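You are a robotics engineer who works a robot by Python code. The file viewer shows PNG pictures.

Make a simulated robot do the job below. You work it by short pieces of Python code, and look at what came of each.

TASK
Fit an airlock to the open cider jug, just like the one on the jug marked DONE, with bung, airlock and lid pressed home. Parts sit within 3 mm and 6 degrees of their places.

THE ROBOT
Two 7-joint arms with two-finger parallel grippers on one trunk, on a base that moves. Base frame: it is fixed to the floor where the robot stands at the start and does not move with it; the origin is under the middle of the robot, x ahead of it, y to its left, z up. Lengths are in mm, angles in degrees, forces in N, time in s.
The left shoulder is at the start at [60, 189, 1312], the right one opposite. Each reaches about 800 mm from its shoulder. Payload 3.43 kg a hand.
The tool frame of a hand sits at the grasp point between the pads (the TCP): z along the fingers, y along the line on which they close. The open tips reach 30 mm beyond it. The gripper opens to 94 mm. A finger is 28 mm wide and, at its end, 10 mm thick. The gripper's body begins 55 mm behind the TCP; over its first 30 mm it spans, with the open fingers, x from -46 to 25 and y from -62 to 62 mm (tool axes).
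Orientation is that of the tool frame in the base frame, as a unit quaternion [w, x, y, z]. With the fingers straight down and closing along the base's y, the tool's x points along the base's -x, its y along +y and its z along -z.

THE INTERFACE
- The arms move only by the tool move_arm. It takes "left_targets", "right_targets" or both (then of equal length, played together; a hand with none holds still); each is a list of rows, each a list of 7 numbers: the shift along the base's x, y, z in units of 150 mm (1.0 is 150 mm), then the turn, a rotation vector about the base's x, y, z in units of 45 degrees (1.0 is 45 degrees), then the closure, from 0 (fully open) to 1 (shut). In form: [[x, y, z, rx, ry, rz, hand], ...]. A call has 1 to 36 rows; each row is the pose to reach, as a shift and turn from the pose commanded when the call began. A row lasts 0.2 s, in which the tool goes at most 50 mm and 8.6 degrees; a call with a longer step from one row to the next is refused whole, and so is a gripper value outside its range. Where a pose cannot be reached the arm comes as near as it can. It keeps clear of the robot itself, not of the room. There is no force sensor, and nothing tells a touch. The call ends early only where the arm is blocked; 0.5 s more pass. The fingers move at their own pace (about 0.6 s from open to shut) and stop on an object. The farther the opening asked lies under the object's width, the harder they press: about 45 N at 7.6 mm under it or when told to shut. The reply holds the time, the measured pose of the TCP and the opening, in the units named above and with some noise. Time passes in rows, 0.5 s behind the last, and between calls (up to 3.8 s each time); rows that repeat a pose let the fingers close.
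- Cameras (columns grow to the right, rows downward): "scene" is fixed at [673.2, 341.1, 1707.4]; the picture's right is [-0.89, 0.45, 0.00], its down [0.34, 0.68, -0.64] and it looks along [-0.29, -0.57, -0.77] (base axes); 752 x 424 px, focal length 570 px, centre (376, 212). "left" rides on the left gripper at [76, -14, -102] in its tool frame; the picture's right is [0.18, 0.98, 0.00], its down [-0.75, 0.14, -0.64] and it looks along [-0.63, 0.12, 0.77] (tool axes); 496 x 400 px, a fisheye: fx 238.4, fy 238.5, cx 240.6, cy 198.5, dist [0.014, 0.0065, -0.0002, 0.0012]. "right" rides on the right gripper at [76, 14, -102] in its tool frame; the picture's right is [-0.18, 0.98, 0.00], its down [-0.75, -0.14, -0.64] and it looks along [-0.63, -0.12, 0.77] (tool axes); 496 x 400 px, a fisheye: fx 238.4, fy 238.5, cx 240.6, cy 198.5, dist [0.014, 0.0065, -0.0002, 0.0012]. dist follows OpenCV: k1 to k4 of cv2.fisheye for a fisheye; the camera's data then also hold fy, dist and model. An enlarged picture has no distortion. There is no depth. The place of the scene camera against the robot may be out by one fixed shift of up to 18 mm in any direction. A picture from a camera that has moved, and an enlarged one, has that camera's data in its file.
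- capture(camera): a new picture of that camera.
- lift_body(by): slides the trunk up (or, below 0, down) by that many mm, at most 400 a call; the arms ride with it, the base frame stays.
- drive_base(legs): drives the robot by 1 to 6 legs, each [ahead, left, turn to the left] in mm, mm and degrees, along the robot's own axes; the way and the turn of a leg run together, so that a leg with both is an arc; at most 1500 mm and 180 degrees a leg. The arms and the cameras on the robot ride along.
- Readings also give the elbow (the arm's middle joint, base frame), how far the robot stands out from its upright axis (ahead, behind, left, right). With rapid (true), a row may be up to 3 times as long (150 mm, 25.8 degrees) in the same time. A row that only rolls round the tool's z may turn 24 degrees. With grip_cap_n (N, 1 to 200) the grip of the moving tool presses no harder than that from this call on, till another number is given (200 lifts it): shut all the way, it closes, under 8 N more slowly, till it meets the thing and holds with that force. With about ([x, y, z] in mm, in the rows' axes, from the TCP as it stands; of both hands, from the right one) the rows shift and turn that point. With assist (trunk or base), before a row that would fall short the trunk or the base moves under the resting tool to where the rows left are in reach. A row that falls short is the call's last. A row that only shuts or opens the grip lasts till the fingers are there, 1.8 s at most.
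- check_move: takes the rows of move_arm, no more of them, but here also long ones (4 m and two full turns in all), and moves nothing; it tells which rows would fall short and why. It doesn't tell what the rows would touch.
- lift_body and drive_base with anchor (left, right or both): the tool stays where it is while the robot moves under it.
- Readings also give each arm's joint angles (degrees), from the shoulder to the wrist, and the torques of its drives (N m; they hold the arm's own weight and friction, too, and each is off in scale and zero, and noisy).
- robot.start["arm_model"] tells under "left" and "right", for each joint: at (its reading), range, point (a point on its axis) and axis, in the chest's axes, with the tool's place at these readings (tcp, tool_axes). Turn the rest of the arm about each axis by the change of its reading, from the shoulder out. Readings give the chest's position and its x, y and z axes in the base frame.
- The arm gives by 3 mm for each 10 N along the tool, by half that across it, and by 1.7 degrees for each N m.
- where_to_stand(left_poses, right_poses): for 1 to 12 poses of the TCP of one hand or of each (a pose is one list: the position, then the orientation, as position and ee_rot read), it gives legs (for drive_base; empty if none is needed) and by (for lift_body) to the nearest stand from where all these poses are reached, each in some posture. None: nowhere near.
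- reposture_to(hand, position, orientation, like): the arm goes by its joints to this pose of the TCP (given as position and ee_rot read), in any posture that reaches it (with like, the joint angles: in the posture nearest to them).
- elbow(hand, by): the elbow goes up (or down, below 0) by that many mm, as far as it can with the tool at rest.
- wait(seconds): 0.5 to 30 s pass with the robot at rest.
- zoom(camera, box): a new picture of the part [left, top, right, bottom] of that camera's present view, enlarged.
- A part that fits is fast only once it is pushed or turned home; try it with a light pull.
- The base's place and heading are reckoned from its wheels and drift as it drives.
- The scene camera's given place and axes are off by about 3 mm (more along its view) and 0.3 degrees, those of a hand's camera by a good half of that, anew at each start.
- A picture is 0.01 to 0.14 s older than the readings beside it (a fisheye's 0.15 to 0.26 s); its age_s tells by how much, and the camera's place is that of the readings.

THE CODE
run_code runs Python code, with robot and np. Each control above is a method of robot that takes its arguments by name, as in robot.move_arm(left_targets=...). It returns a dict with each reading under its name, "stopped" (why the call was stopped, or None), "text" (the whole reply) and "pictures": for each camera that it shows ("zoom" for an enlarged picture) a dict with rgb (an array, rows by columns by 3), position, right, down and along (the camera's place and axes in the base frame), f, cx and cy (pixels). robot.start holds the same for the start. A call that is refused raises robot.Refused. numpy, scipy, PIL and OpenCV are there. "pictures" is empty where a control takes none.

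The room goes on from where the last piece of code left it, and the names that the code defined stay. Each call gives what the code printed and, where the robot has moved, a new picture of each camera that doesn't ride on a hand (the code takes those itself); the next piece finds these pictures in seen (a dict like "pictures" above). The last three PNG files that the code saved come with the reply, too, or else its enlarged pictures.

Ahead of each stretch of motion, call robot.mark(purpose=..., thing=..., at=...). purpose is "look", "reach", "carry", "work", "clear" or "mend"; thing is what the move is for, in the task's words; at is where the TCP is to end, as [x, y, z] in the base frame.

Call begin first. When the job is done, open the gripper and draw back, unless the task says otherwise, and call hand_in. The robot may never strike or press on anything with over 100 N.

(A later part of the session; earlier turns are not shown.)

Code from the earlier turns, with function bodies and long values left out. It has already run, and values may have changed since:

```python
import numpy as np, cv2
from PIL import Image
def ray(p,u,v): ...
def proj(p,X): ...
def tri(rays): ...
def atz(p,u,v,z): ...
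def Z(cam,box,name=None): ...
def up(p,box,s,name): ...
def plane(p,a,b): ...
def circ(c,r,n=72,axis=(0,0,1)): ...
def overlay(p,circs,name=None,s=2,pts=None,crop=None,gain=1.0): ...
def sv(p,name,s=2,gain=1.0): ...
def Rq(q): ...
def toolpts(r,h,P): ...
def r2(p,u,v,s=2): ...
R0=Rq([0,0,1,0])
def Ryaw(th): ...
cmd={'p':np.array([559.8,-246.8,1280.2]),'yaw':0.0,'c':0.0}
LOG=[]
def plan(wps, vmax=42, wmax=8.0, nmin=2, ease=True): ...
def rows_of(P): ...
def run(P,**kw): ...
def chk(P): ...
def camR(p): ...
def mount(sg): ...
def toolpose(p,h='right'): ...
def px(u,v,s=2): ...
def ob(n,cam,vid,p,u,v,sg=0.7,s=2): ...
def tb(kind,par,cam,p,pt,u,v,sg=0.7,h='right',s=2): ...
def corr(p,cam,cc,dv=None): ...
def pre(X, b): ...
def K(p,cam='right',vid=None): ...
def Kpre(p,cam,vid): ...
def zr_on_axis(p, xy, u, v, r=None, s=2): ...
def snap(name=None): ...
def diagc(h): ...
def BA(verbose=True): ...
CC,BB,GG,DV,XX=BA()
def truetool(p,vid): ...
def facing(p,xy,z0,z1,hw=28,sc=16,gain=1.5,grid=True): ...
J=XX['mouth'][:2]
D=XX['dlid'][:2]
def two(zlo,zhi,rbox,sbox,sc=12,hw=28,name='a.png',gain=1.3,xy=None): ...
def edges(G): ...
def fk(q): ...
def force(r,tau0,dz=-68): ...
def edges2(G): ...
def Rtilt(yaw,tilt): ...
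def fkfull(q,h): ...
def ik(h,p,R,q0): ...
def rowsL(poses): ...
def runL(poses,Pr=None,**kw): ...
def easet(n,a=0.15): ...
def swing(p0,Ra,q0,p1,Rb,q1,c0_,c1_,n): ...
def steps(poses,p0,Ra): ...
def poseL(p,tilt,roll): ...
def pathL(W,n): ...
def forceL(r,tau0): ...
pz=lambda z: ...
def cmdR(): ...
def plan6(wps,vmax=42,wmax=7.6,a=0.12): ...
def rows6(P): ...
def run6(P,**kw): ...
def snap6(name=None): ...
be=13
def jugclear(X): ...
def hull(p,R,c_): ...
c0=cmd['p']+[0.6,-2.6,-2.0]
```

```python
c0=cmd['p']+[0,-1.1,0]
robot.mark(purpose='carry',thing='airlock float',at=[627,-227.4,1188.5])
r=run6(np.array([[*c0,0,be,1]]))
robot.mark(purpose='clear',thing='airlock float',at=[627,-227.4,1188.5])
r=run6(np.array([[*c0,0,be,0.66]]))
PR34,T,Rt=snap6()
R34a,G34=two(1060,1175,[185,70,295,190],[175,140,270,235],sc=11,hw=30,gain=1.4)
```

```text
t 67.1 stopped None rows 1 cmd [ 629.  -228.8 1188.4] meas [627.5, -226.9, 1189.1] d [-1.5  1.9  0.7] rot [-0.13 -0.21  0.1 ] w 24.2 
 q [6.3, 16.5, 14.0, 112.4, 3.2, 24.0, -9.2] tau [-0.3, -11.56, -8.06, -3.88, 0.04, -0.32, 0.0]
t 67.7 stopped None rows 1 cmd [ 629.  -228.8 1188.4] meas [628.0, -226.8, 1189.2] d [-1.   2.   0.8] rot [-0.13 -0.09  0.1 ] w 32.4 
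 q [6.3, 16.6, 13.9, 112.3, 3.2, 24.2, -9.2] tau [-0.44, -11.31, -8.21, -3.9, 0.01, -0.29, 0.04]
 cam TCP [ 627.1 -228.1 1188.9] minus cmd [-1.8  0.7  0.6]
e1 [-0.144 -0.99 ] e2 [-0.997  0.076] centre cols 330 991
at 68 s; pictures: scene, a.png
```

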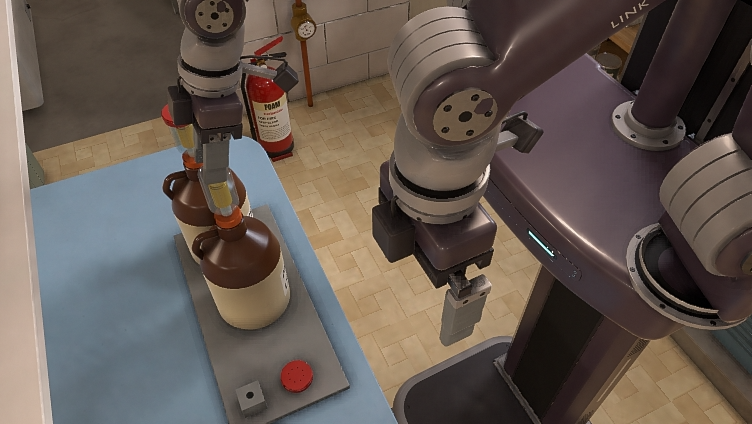

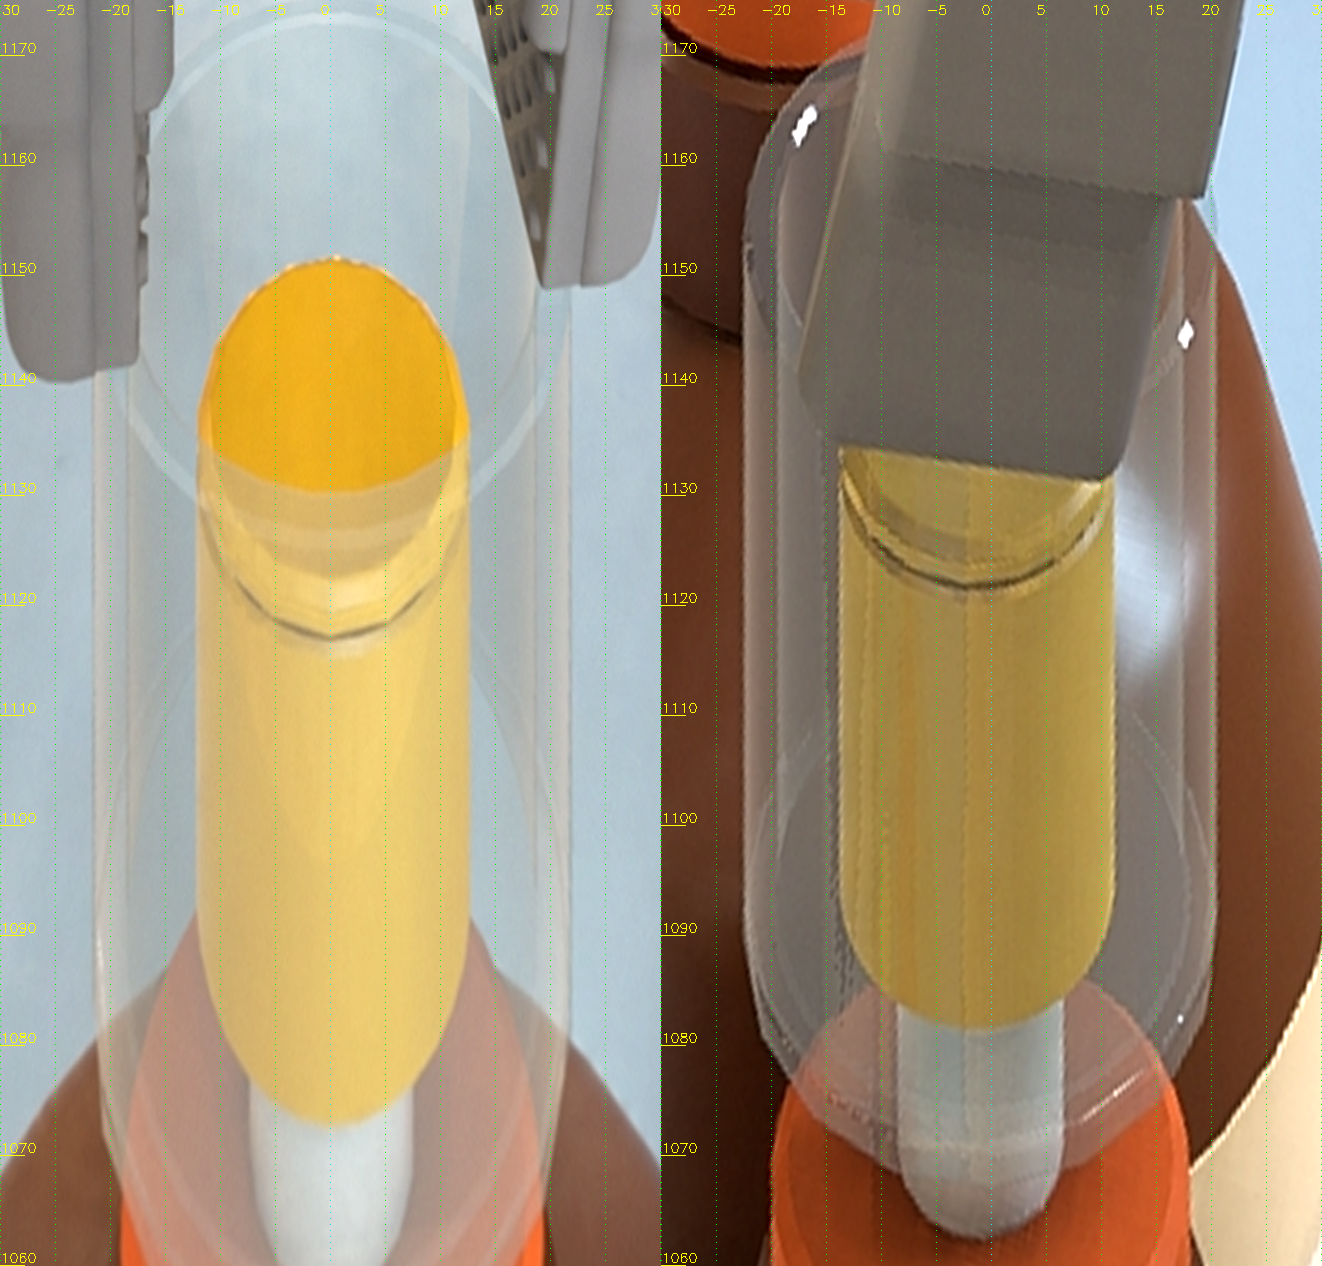

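```python
Lp=XX['lid'];TL=np.array([Lp[0],Lp[1],Lp[2]-8.3+29.6])
robot.mark(purpose='reach',thing='lid',at=[float(x) for x in TL])
o=np.array([2.0,-0.3,-0.8])
wp=[(627,-222,1206,0,12,.6),(624,-160,1200,0,8,.4),(619,-85,1090,0,3,.24),(TL[0],TL[1],940,0,0,.24),(TL[0],TL[1],TL[2]+2.5,0,0,.24)]
P=plan6([(*(np.array(w[:3])+o),*w[3:]) for w in wp],vmax=42)
cl=[round(jugclear(hull(p[:3],Rtilt(p[3],p[4]),p[5]))) for p in P];print(cl);print(P[:,:3].round(0).tolist())
t=robot.check_move(right_targets=rows6(P))['text'];print(t)
if 'every row' in t and min(cl)>10:
    r=run6(P,grip_cap_n=200)
    PR35,T,Rt=snap6('a.png')
    R35a=Z('right',[160,75,320,235]);G35=Z('scene',[255,335,340,420])
    L=Lp[:2]
    overlay(K(R35a),[((*L,842.9),24),((*L,831),24.6),((*L,842.9),12)],'b.png',2,[T+Rt@[x,y,29.6] for x in(-13.8,13.8) for y in(-36.3,36.3)],gain=1.5)
    im2,*a2=facing(K(G35,'scene'),L,770,900,sc=8,hw=40,gain=1.6);Image.fromarray(im2).save('c.png');print(a2[-1])
    print('lid top in tool',Rt.T@(Lp-T))
```

```text
[1005, 1004, 1031, 36, 56, 69, 59, 48, 52, 53, 53, 53]
[[629.0, -224.0, 1204.0], [628.0, -189.0, 1203.0], [625.0, -150.0, 1195.0], [624.0, -121.0, 1167.0], [622.0, -98.0, 1125.0], [621.0, -84.0, 1084.0], [620.0, -74.0, 1045.0], [620.0, -66.0, 1003.0], [619.0, -61.0, 961.0], [619.0, -60.0, 919.0], [619.0, -60.0, 880.0], [619.0, -60.0, 866.0]]
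every row is in reach
t 70.6 stopped None rows 12 cmd [619.3 -60.3 865.9] meas [615.5, -57.8, 865.6] d [-3.8  2.5 -0.3] rot [0.23 0.11 0.11] w 71.1 
 q [-18.8, 71.9, 17.3, 78.3, 0.3, 12.4, 18.5] tau [-0.39, -16.92, -7.49, -1.31, -0.01, -0.09, 0.02]
 cam TCP [616.8 -58.7 866.2] minus cmd [-2.5  1.7  0.3]
[-0.99045855  0.13781097]
lid top in tool [-0.45546028 -1.38152513 23.26352011]
at 71 s; pictures: scene, a.png, b.png, c.png
```

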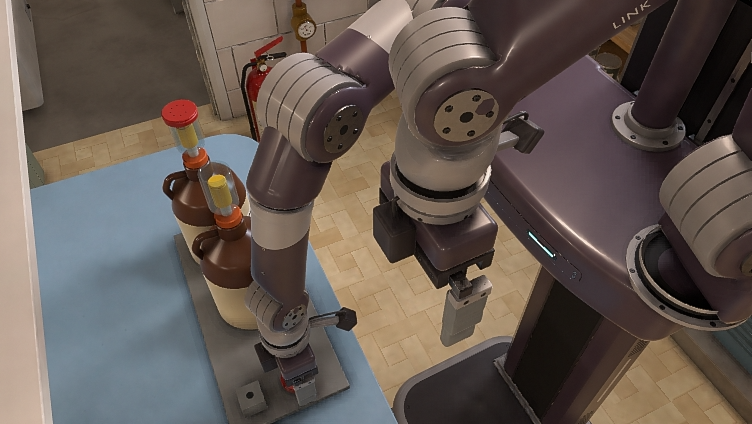

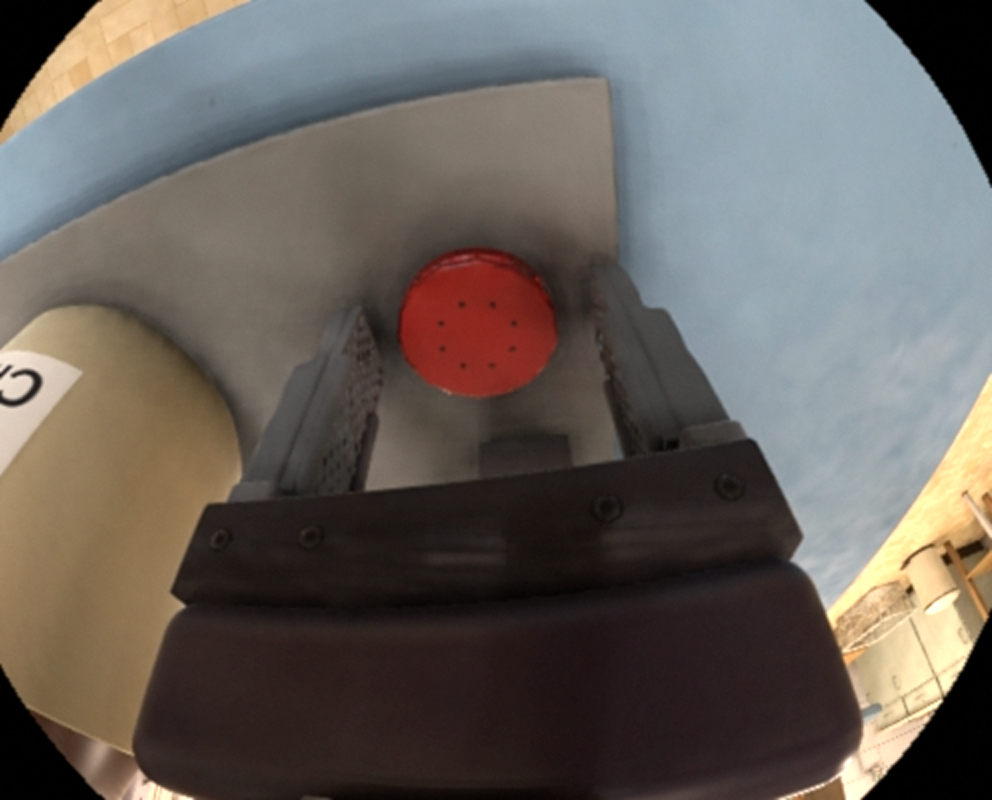

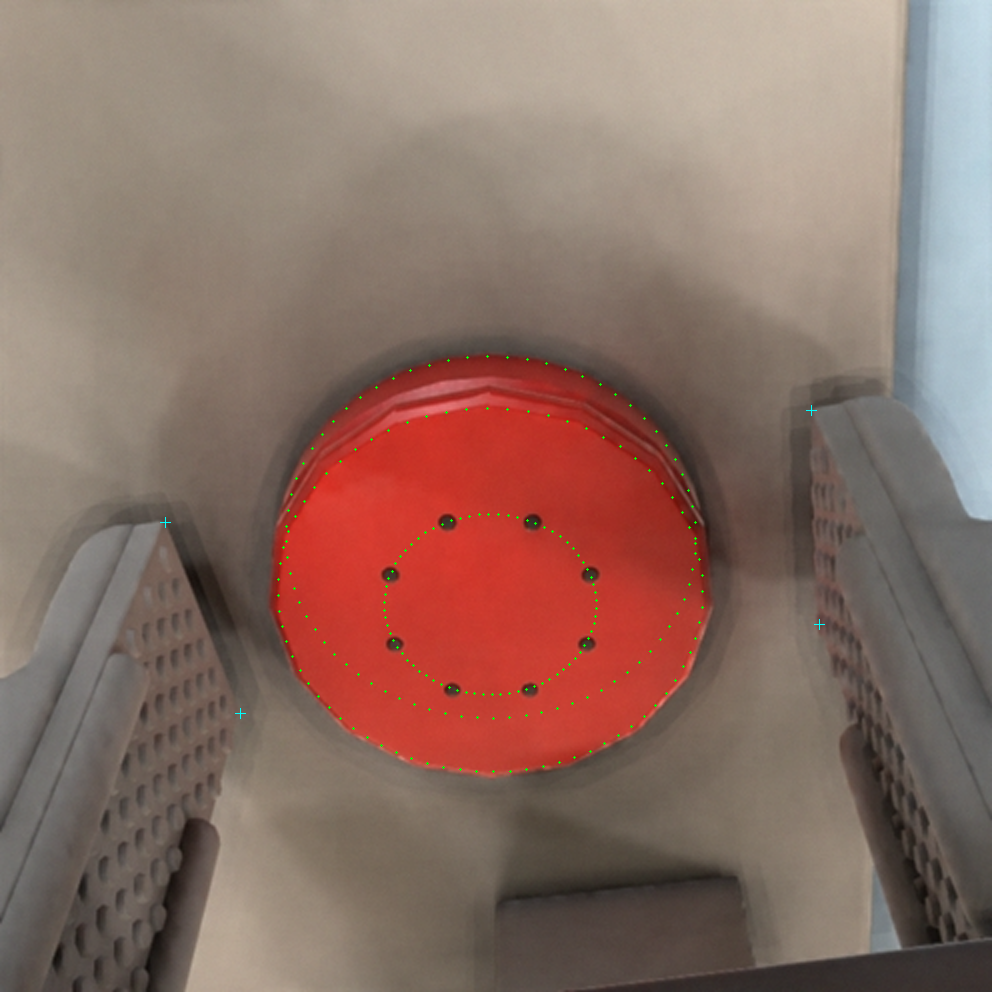

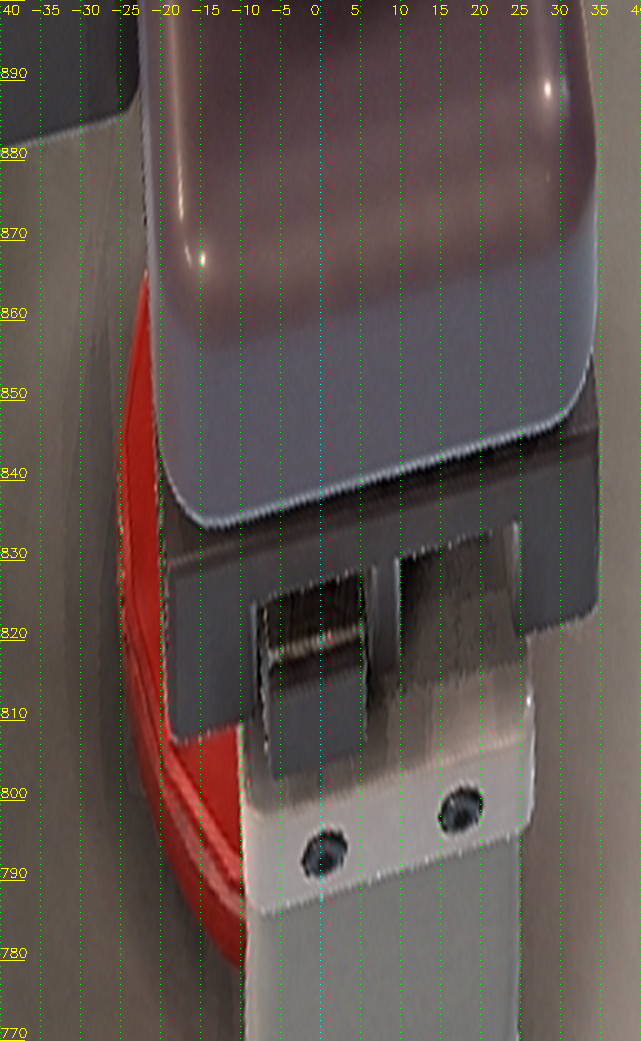

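```python
g=cmd['p']+[0.5,-1.1,-2.3]
r=run6(np.array([[*g,0,0,.32],[*g,0,0,1.0]]))
if 46<r['right_gripper_width']<52:
    robot.mark(purpose='carry',thing='lid',at=[630.6,-227.9,1195])
    o=np.array([2.0,0,-0.8])
    wp=[(617.5,-60,930,0,0,1),(620,-85,1090,0,0,1),(625,-150,1198,0,0,1),(629,-200,1204,0,0,1),(630.6,-227.9,1196,0,0,1)]
    P=plan6([(*(np.array(w[:3])+o),*w[3:]) for w in wp],vmax=40,a=.16)
    cl=[(round(jugclear(hull(p[:3],R0,.48))),round(jugclear(circ(p[:3]-[0,0,33],25,24)))) for p in P];print(cl);print(P[:,:3].round(0).tolist())
    if min(min(c_) for c_ in cl)>10:
        r=run6(P)
        PR36,T,Rt=snap6('b.png')
        R36a,G36=two(1080,1215,[175,75,305,215],[165,120,270,225],sc=9,hw=36,gain=1.4)
```

```text
t 72.0 stopped None rows 2 cmd [619.8 -61.4 863.6] meas [618.4, -59.7, 863.3] d [-1.4  1.7 -0.3] rot [0.11 0.23 0.11] w 48.5 
 q [-18.5, 72.4, 17.1, 77.7, 0.4, 12.8, 18.1] tau [-0.44, -16.31, -7.9, -1.8, -0.03, -0.02, 0.07]
[(56, 79), (57, 80), (60, 80), (61, 77), (56, 71), (80, 97), (70, 93), (62, 77), (40, 55), (1029, 1052), (1011, 1012), (1009, 1016), (1002, 1023)]
[[620.0, -61.0, 873.0], [620.0, -60.0, 902.0], [620.0, -60.0, 941.0], [620.0, -63.0, 981.0], [620.0, -69.0, 1021.0], [621.0, -78.0, 1060.0], [622.0, -87.0, 1098.0], [623.0, -103.0, 1140.0], [625.0, -125.0, 1178.0], [627.0, -151.0, 1198.0], [630.0, -191.0, 1203.0], [632.0, -219.0, 1199.0], [633.0, -228.0, 1195.0]]
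t 75.0 stopped None rows 13 cmd [ 632.6 -227.9 1195.2] meas [631.8, -229.8, 1196.3] d [-0.8 -1.9  1.1] rot [0.23 0.23 0.11] w 48.5 
 q [5.8, 24.6, 8.8, 101.9, 0.1, 45.0, -5.9] tau [-1.0, -13.35, -8.53, -4.12, -0.07, -0.07, 0.07]
 cam TCP [ 630.3 -228.2 1196.3] minus cmd [-2.3 -0.3  1.1]
e1 [-0.182 -0.983] e2 [-0.997  0.076] centre cols 324 973
at 75 s; pictures: scene, b.png, a.png
```

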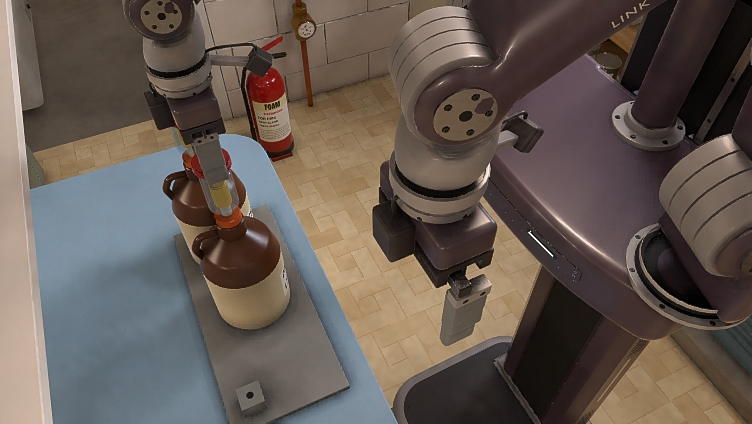

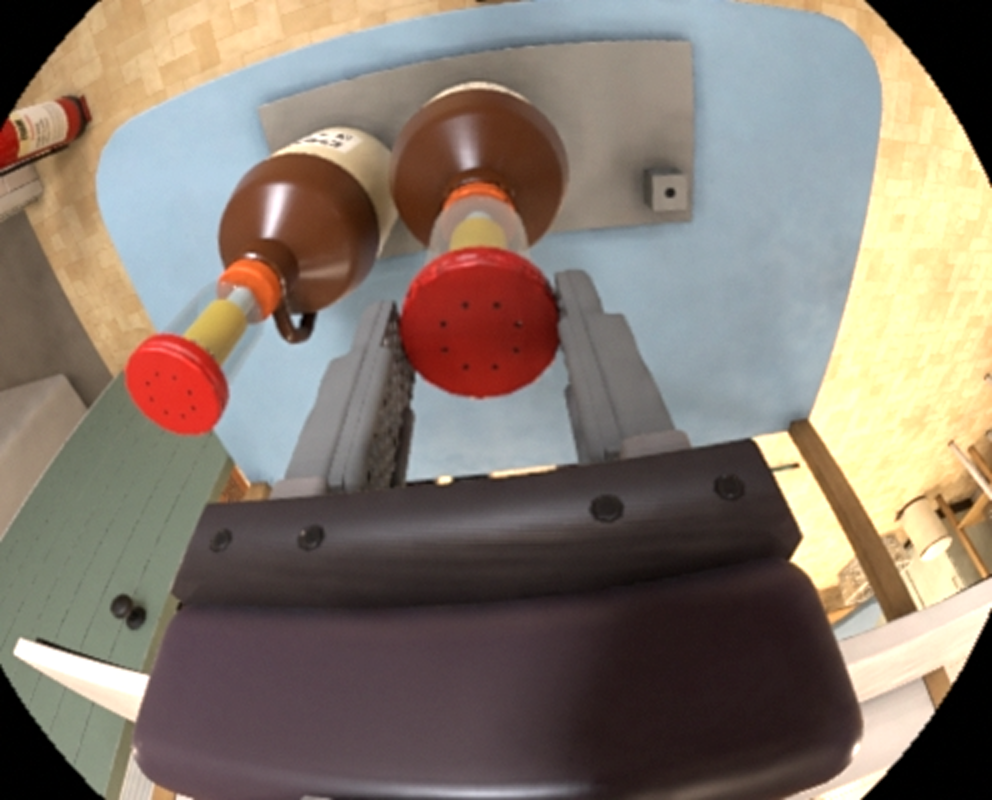

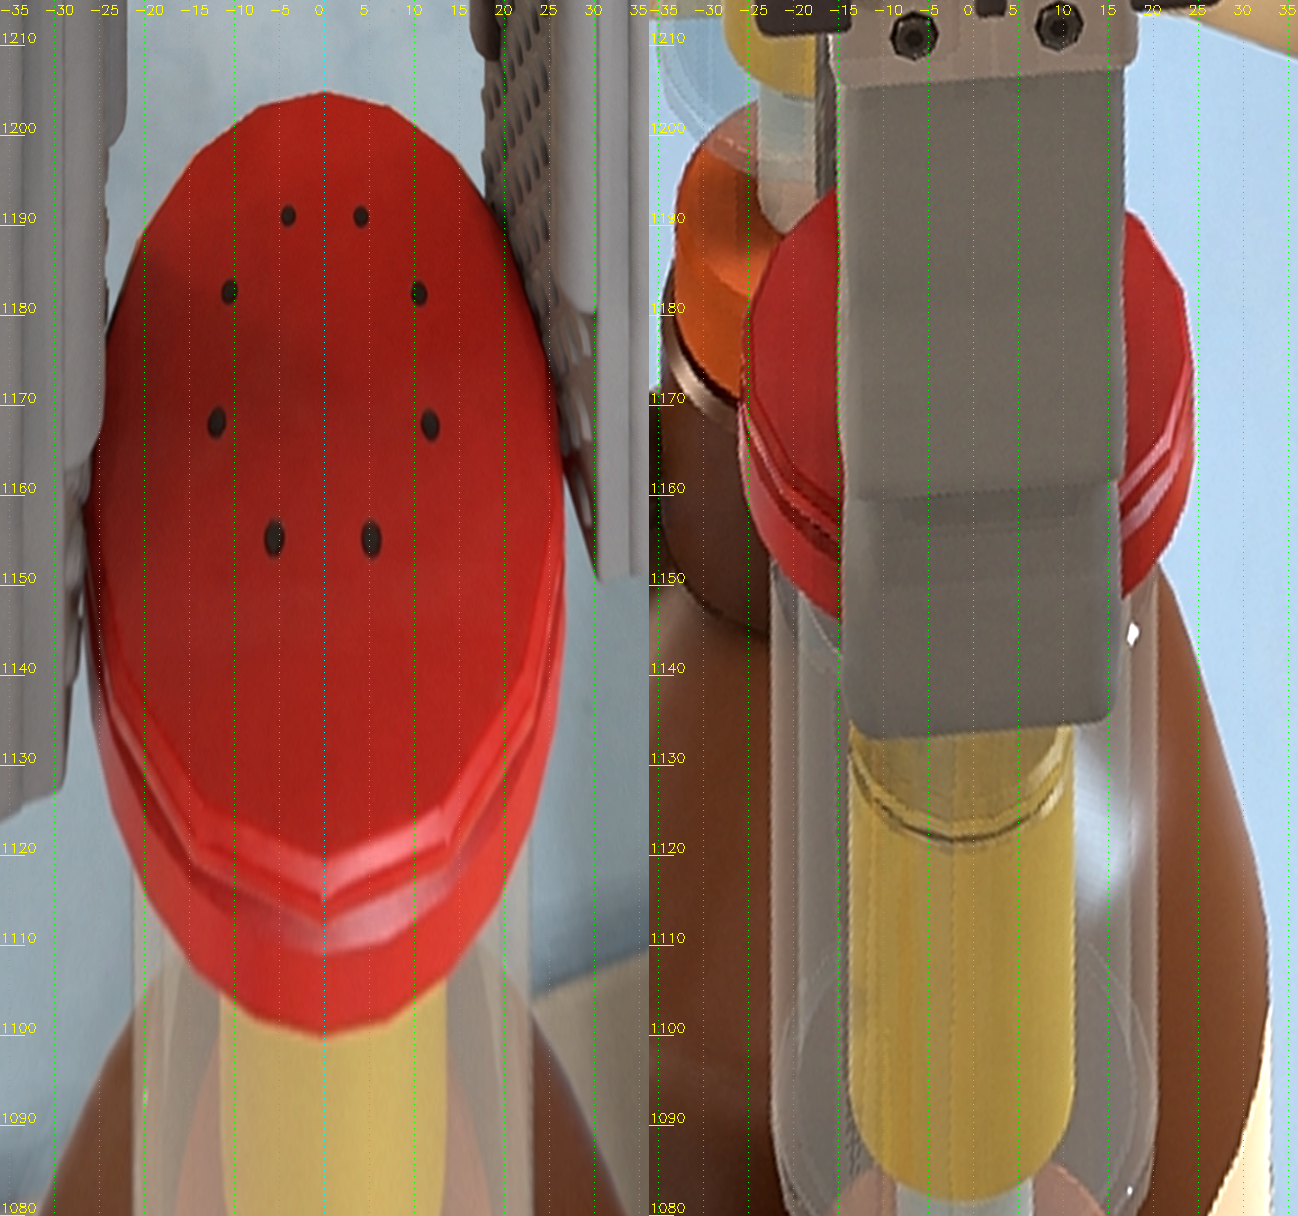

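```python
robot.mark(purpose='carry',thing='lid',at=[630.6,-227.9,1188.5])
c0=cmd['p']+[0.2,-0.8,0]
r=run6(np.array([[*(c0+[0,0,dz]),0,0,1] for dz in(-3,-6,-7.5)]));rfree=r
PR37,T,Rt=snap6()
R37a,G37=two(1080,1205,[175,75,305,215],[165,120,270,225],sc=9,hw=36,gain=1.4)
```

```text
t 76.1 stopped None rows 3 cmd [ 632.8 -228.7 1187.7] meas [631.3, -229.2, 1189.3] d [-1.5 -0.5  1.6] rot [0.   0.23 0.  ] w 48.5 
 q [5.7, 25.3, 9.3, 101.9, 0.0, 43.7, -5.7] tau [-0.39, -12.82, -8.65, -4.22, 0.02, 0.05, 0.01]
 cam TCP [ 630.9 -229.6 1187.1] minus cmd [-1.9 -0.9 -0.6]
e1 [-0.171 -0.985] e2 [-0.997  0.076] centre cols 324 973
at 76 s; pictures: scene, a.png
```

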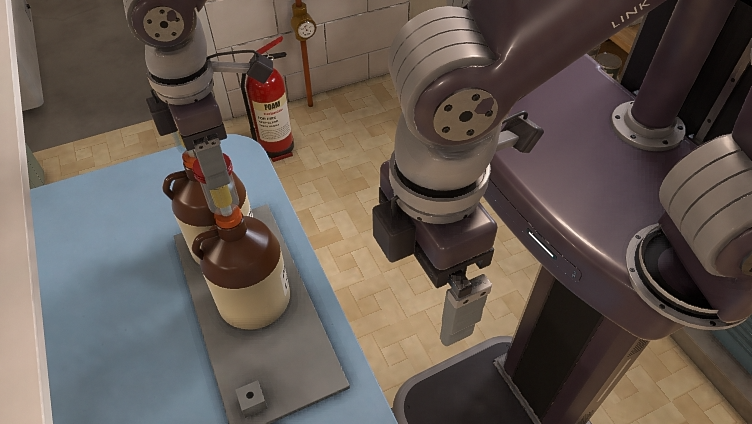

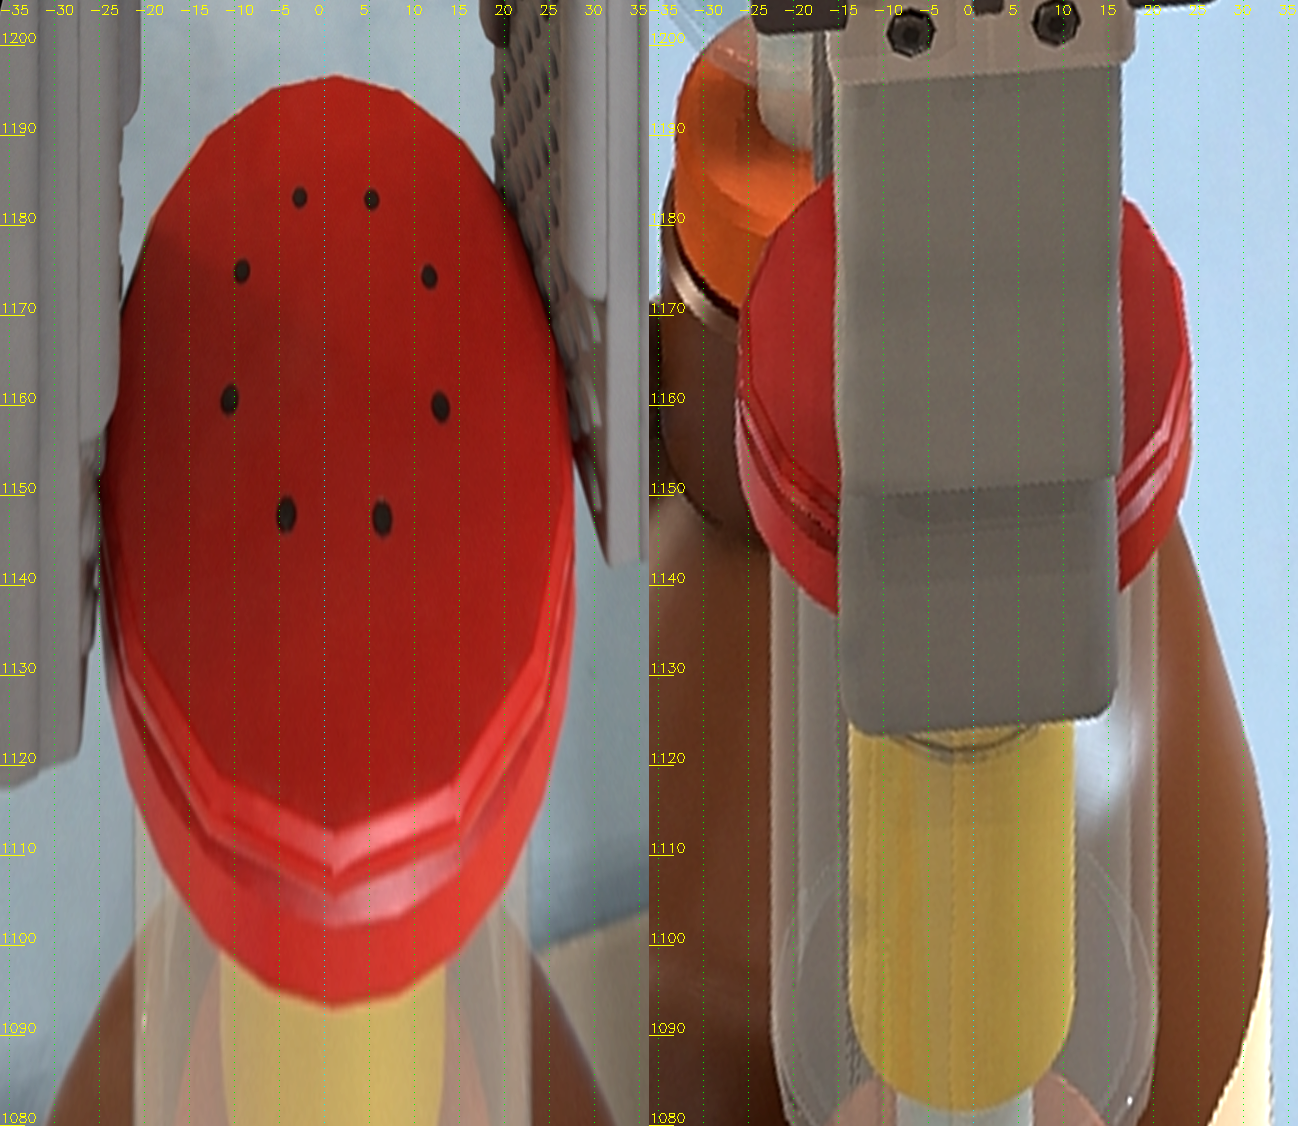

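```python
robot.mark(purpose='work',thing='lid',at=[630.6,-227.9,1179.5])
tR0=np.array([-0.45,-13.0,-8.6,-4.1,0,0,0.04])
c0=cmd['p']+[0,0.2,0]
r=run6(np.array([[*(c0+[0,0,dz]),0,0,1] for dz in(-2.5,-5,-6.5)]));Fq=force(r,tR0,-25);print(Fq)
if Fq[2]>-6:
    r=run6(np.array([[*(c0+[0,0,dz]),0,0,1] for dz in(-9,-12,-15,-18,-18)]));print(force(r,tR0,-25))
PR38,T,Rt=snap6()
R38a,G38=two(1020,1195,[175,75,305,215],[165,125,280,240],sc=8,hw=36,gain=1.4)
print(edges2(Z('scene',[190,170,265,245])))
```

```text
t 76.8 stopped None rows 3 cmd [ 632.8 -228.5 1181.2] meas [631.8, -227.9, 1182.5] d [-1.   0.6  1.3] rot [-0.11  0.11  0.  ] w 48.5 
 q [5.6, 25.6, 9.8, 102.1, 0.0, 42.6, -5.6] tau [-0.73, -13.38, -8.17, -3.56, 0.01, 0.01, 0.05]
[-0.7  0.5  0.2]
t 77.9 stopped None rows 5 cmd [ 632.8 -228.5 1169.7] meas [632.2, -228.7, 1180.0] d [-0.6 -0.2 10.3] rot [ 0.   -0.11  0.  ] w 48.5 
 q [5.8, 26.2, 10.1, 101.8, 0.1, 41.8, -5.8] tau [-0.45, -4.77, -2.3, 0.29, -0.03, 0.01, 0.07]
[ -0.   -0.1 -20.2]
 cam TCP [ 630.7 -227.4 1179.2] minus cmd [-2.1  1.1  9.5]
e1 [-0.195 -0.981] e2 [-0.997  0.076] centre cols 288 865
bung x -0.88  neck right 20.07  neck foot z 1003.44  bung low z 1035.40
at 78 s; pictures: scene, a.png
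```

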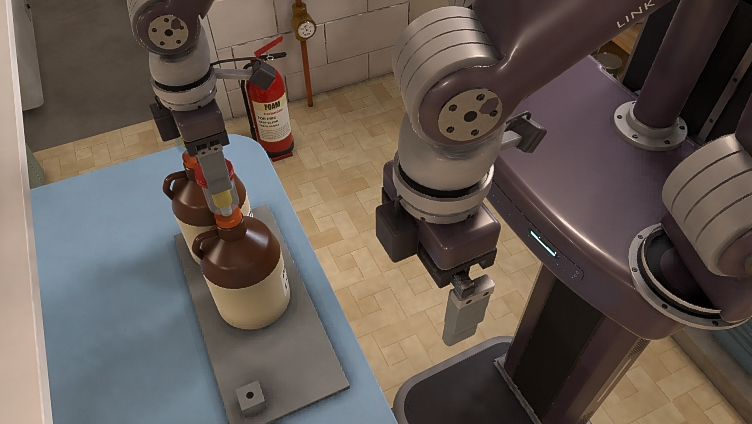

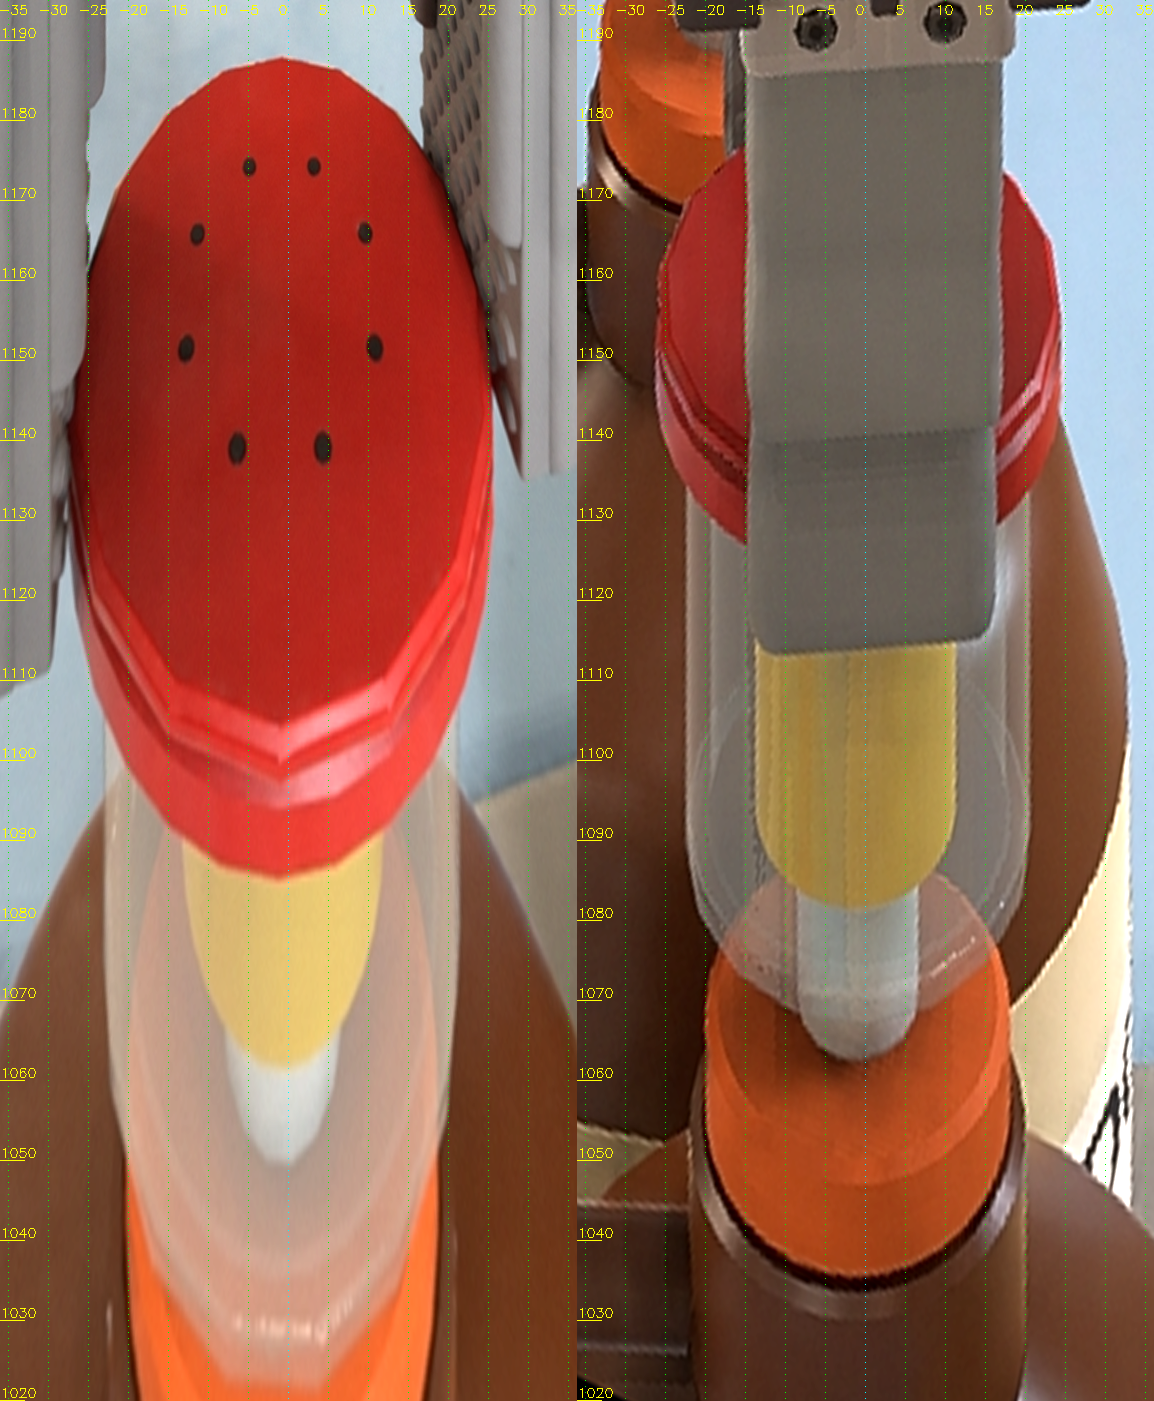

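```python
robot.mark(purpose='work',thing='lid',at=[630.6,-227.9,1179.5])
xy=cmd['p'][:2].copy()
r=run6(np.array([[*xy,z,0,0,1] for z in(1172,1175,1177,1178.2)]));Fq=force(r,tR0,-25);print(Fq)
Ga=Z('scene',[165,125,280,240]);print(edges2(Z('scene',[190,170,265,245])))
dz=float(np.clip((3.2-Fq[2])/2.6,0,2.6));print('dz',dz)
if dz>0.3:
    r=run6(np.array([[*xy,1178.2+dz*t,0,0,1] for t in(.6,1)]));Fq=force(r,tR0,-25);print(Fq)
Gb=Z('scene',[165,125,280,240]);print(edges2(Z('scene',[190,170,265,245])))
ims=[facing(K(G,'scene'),J,1020,1180,sc=8,hw=28,gain=1.4)[0] for G in(G38,Ga,Gb)]
Image.fromarray(np.hstack(ims)).save('a.png')
```

```text
t 78.8 stopped None rows 4 cmd [ 632.8 -228.5 1178.2] meas [632.3, -228.9, 1180.0] d [-0.5 -0.4  1.8] rot [ 0.11  0.11 -0.11] w 48.5 
 q [5.7, 25.7, 10.2, 102.2, 0.1, 41.9, -5.8] tau [-0.24, -12.41, -7.21, -2.47, -0.02, 0.45, 0.0]
[-2.6 -0.1 -1.3]
bung x -0.85  neck right 20.09  neck foot z 1003.57  bung low z 1035.46
dz 1.7307692307692306
t 79.3 stopped None rows 2 cmd [ 632.8 -228.5 1179.9] meas [632.1, -229.0, 1180.1] d [-0.7 -0.5  0.2] rot [ 0.   -0.11  0.  ] w 48.5 
 q [5.7, 25.5, 10.2, 102.4, -0.1, 41.8, -5.6] tau [-0.25, -14.0, -8.38, -3.15, -0.14, 0.65, 0.08]
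[-3.4 -0.3  3.1]
bung x -0.81  neck right 20.14  neck foot z 1003.78  bung low z 1035.55
at 79 s; pictures: scene, a.png
```

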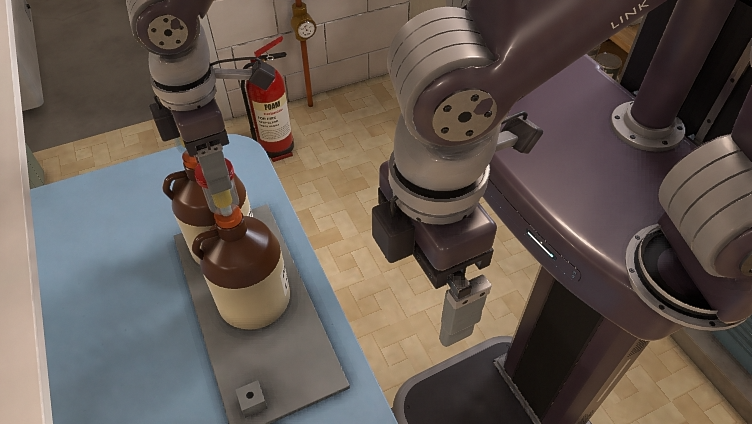

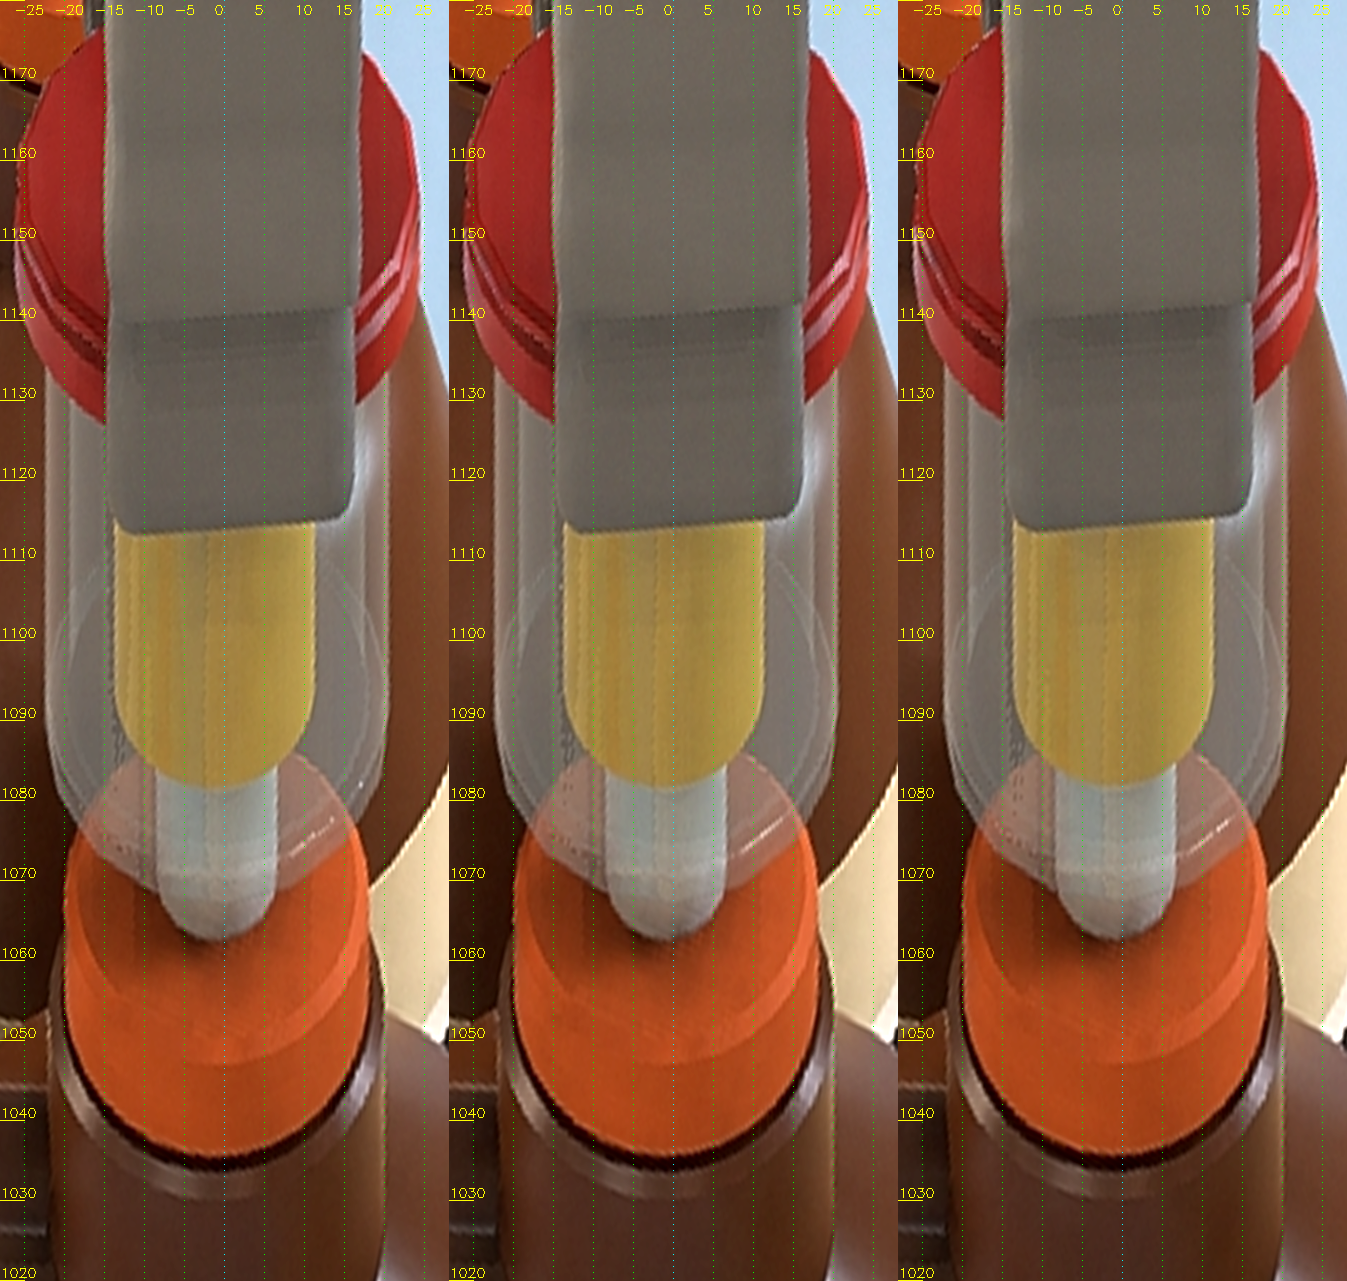

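```python
r=run6(np.array([[cmd['p'][0]+0.7,cmd['p'][1],cmd['p'][2]+0.2,0,0,1]]));Fq=force(r,tR0,-25);print(Fq)
Gc=Z('scene',[165,125,280,240]);print(edges2(Z('scene',[190,170,265,245])))
def lidedge(G):
    im,raw,us,zs,e=facing(K(G,'scene'),J,1115,1175,sc=12,hw=30,grid=False)
    f=raw.astype(float);o=f[...,0]-1.3*f[...,1]
    def cross(prof,x,lo,hi):
        m=(x>=lo)&(x<=hi);g=np.abs(np.gradient(prof))[m];g=np.maximum(g-0.3*g.max(),0)**2;return (g*x[m]).sum()/g.sum()
    return 'lid right %.2f  lower edge z L %.2f R %.2f'%(cross(o[(zs>1150)&(zs<1156)].mean(0),us,23,26),cross(o[:,np.abs(us+17.5)<.6].mean(1),zs,1125,1133),cross(o[:,np.abs(us-18)<.6].mean(1),zs,1127,1135))
for G in(G38,Ga,Gb,Gc):print(lidedge(G))
```

```text
t 79.7 stopped None rows 1 cmd [ 633.5 -228.5 1180.1] meas [632.4, -229.0, 1180.1] d [-1.1 -0.5 -0. ] rot [-0.23  0.11  0.  ] w 48.5 
 q [5.5, 25.6, 10.2, 102.2, -0.4, 42.0, -5.2] tau [-0.29, -13.71, -9.15, -4.26, 0.19, 0.21, 0.03]
[-0.8  0.3  2.3]
bung x -0.85  neck right 20.09  neck foot z 1003.75  bung low z 1035.54
lid right 24.43  lower edge z L 1128.69 R 1130.86
lid right 24.40  lower edge z L 1128.90 R 1131.06
lid right 24.47  lower edge z L 1129.19 R 1131.21
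lid right 24.25  lower edge z L 1129.05 R 1131.52
at 80 s; pictures: scene, 242_zoom.png, 243_zoom.png
```

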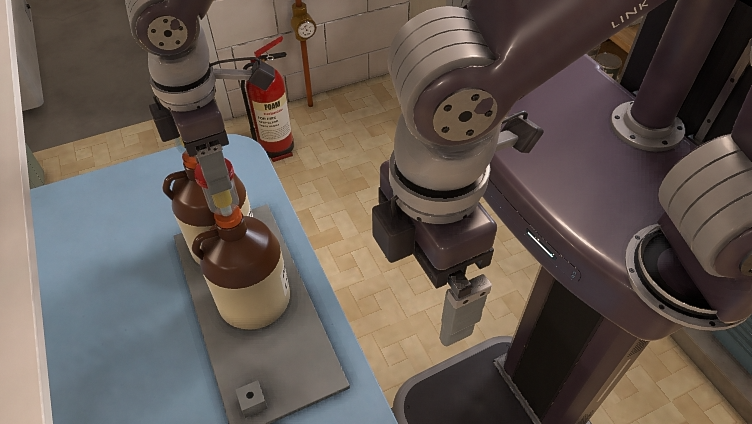

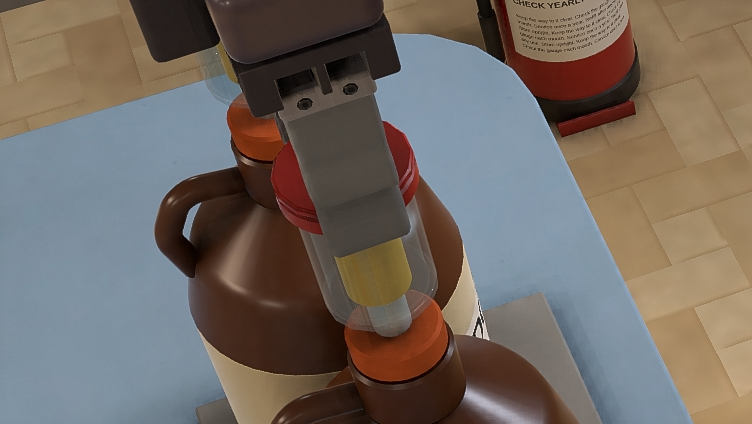

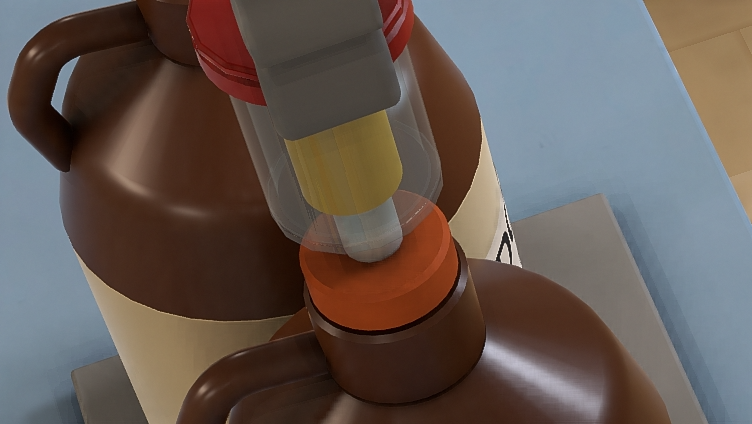

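```python
robot.mark(purpose='clear',thing='lid',at=[520,-235,1265])
x_,y_=cmd['p'][:2]
r=run6(np.array([[x_,y_,1179.0,0,0,1],[x_,y_,1179.0,0,0,0.2]]))
P=plan6([(x_,y_,1212,0,0,.1),(595,-230,1248,0,0,0),(520,-235,1265,0,0,0)],vmax=38,a=.2);print(P[:,:3].round(0).tolist())
t=robot.check_move(right_targets=rows6(P))['text'];print(t)
if 'every row' in t: r=run6(P)
print(edges2(Z('scene',[190,170,265,245])))
Gf=Z('scene',[170,135,280,245]);Gd=Z('scene',[145,92,235,192]);print(lidedge(Gf))
ims=[facing(K(Gf,'scene'),J,1020,1185,sc=8,hw=30,gain=1.4)[0],facing(K(Gd,'scene'),D,1020,1185,sc=8,hw=30,gain=1.4)[0]]
Image.fromarray(np.hstack(ims)).save('a.png')
PRf,T,Rt=snap6('b.png')
```

```text
t 80.4 stopped None rows 2 cmd [ 633.5 -228.5 1179. ] meas [632.4, -229.2, 1180.4] d [-1.1 -0.7  1.4] rot [ 0.11 -0.11  0.  ] w 75.7 
 q [5.7, 25.7, 10.2, 102.1, 0.1, 41.9, -5.9] tau [-0.18, -12.55, -8.84, -4.25, 0.05, 0.04, 0.01]
[[634.0, -229.0, 1201.0], [618.0, -229.0, 1234.0], [581.0, -231.0, 1253.0], [542.0, -233.0, 1263.0], [520.0, -235.0, 1265.0]]
every row is in reach
t 82.0 stopped None rows 5 cmd [ 520. -235. 1265.] meas [520.1, -233.5, 1266.4] d [0.1 1.5 1.4] rot [ 0.11  0.   -0.11] w 93.6 
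 q [9.0, 0.2, 8.8, 121.8, 0.0, 49.1, -9.0] tau [-0.71, -7.35, -7.0, -4.49, -0.05, 0.02, 0.04]
bung x -0.87  neck right 20.08  neck foot z 1003.71  bung low z 1035.47
lid right 24.31  lower edge z L 1128.63 R 1131.12
 cam TCP [ 519.8 -232.8 1266.4] minus cmd [-0.2  2.2  1.4]
at 82 s; pictures: scene, a.png, b.png
```

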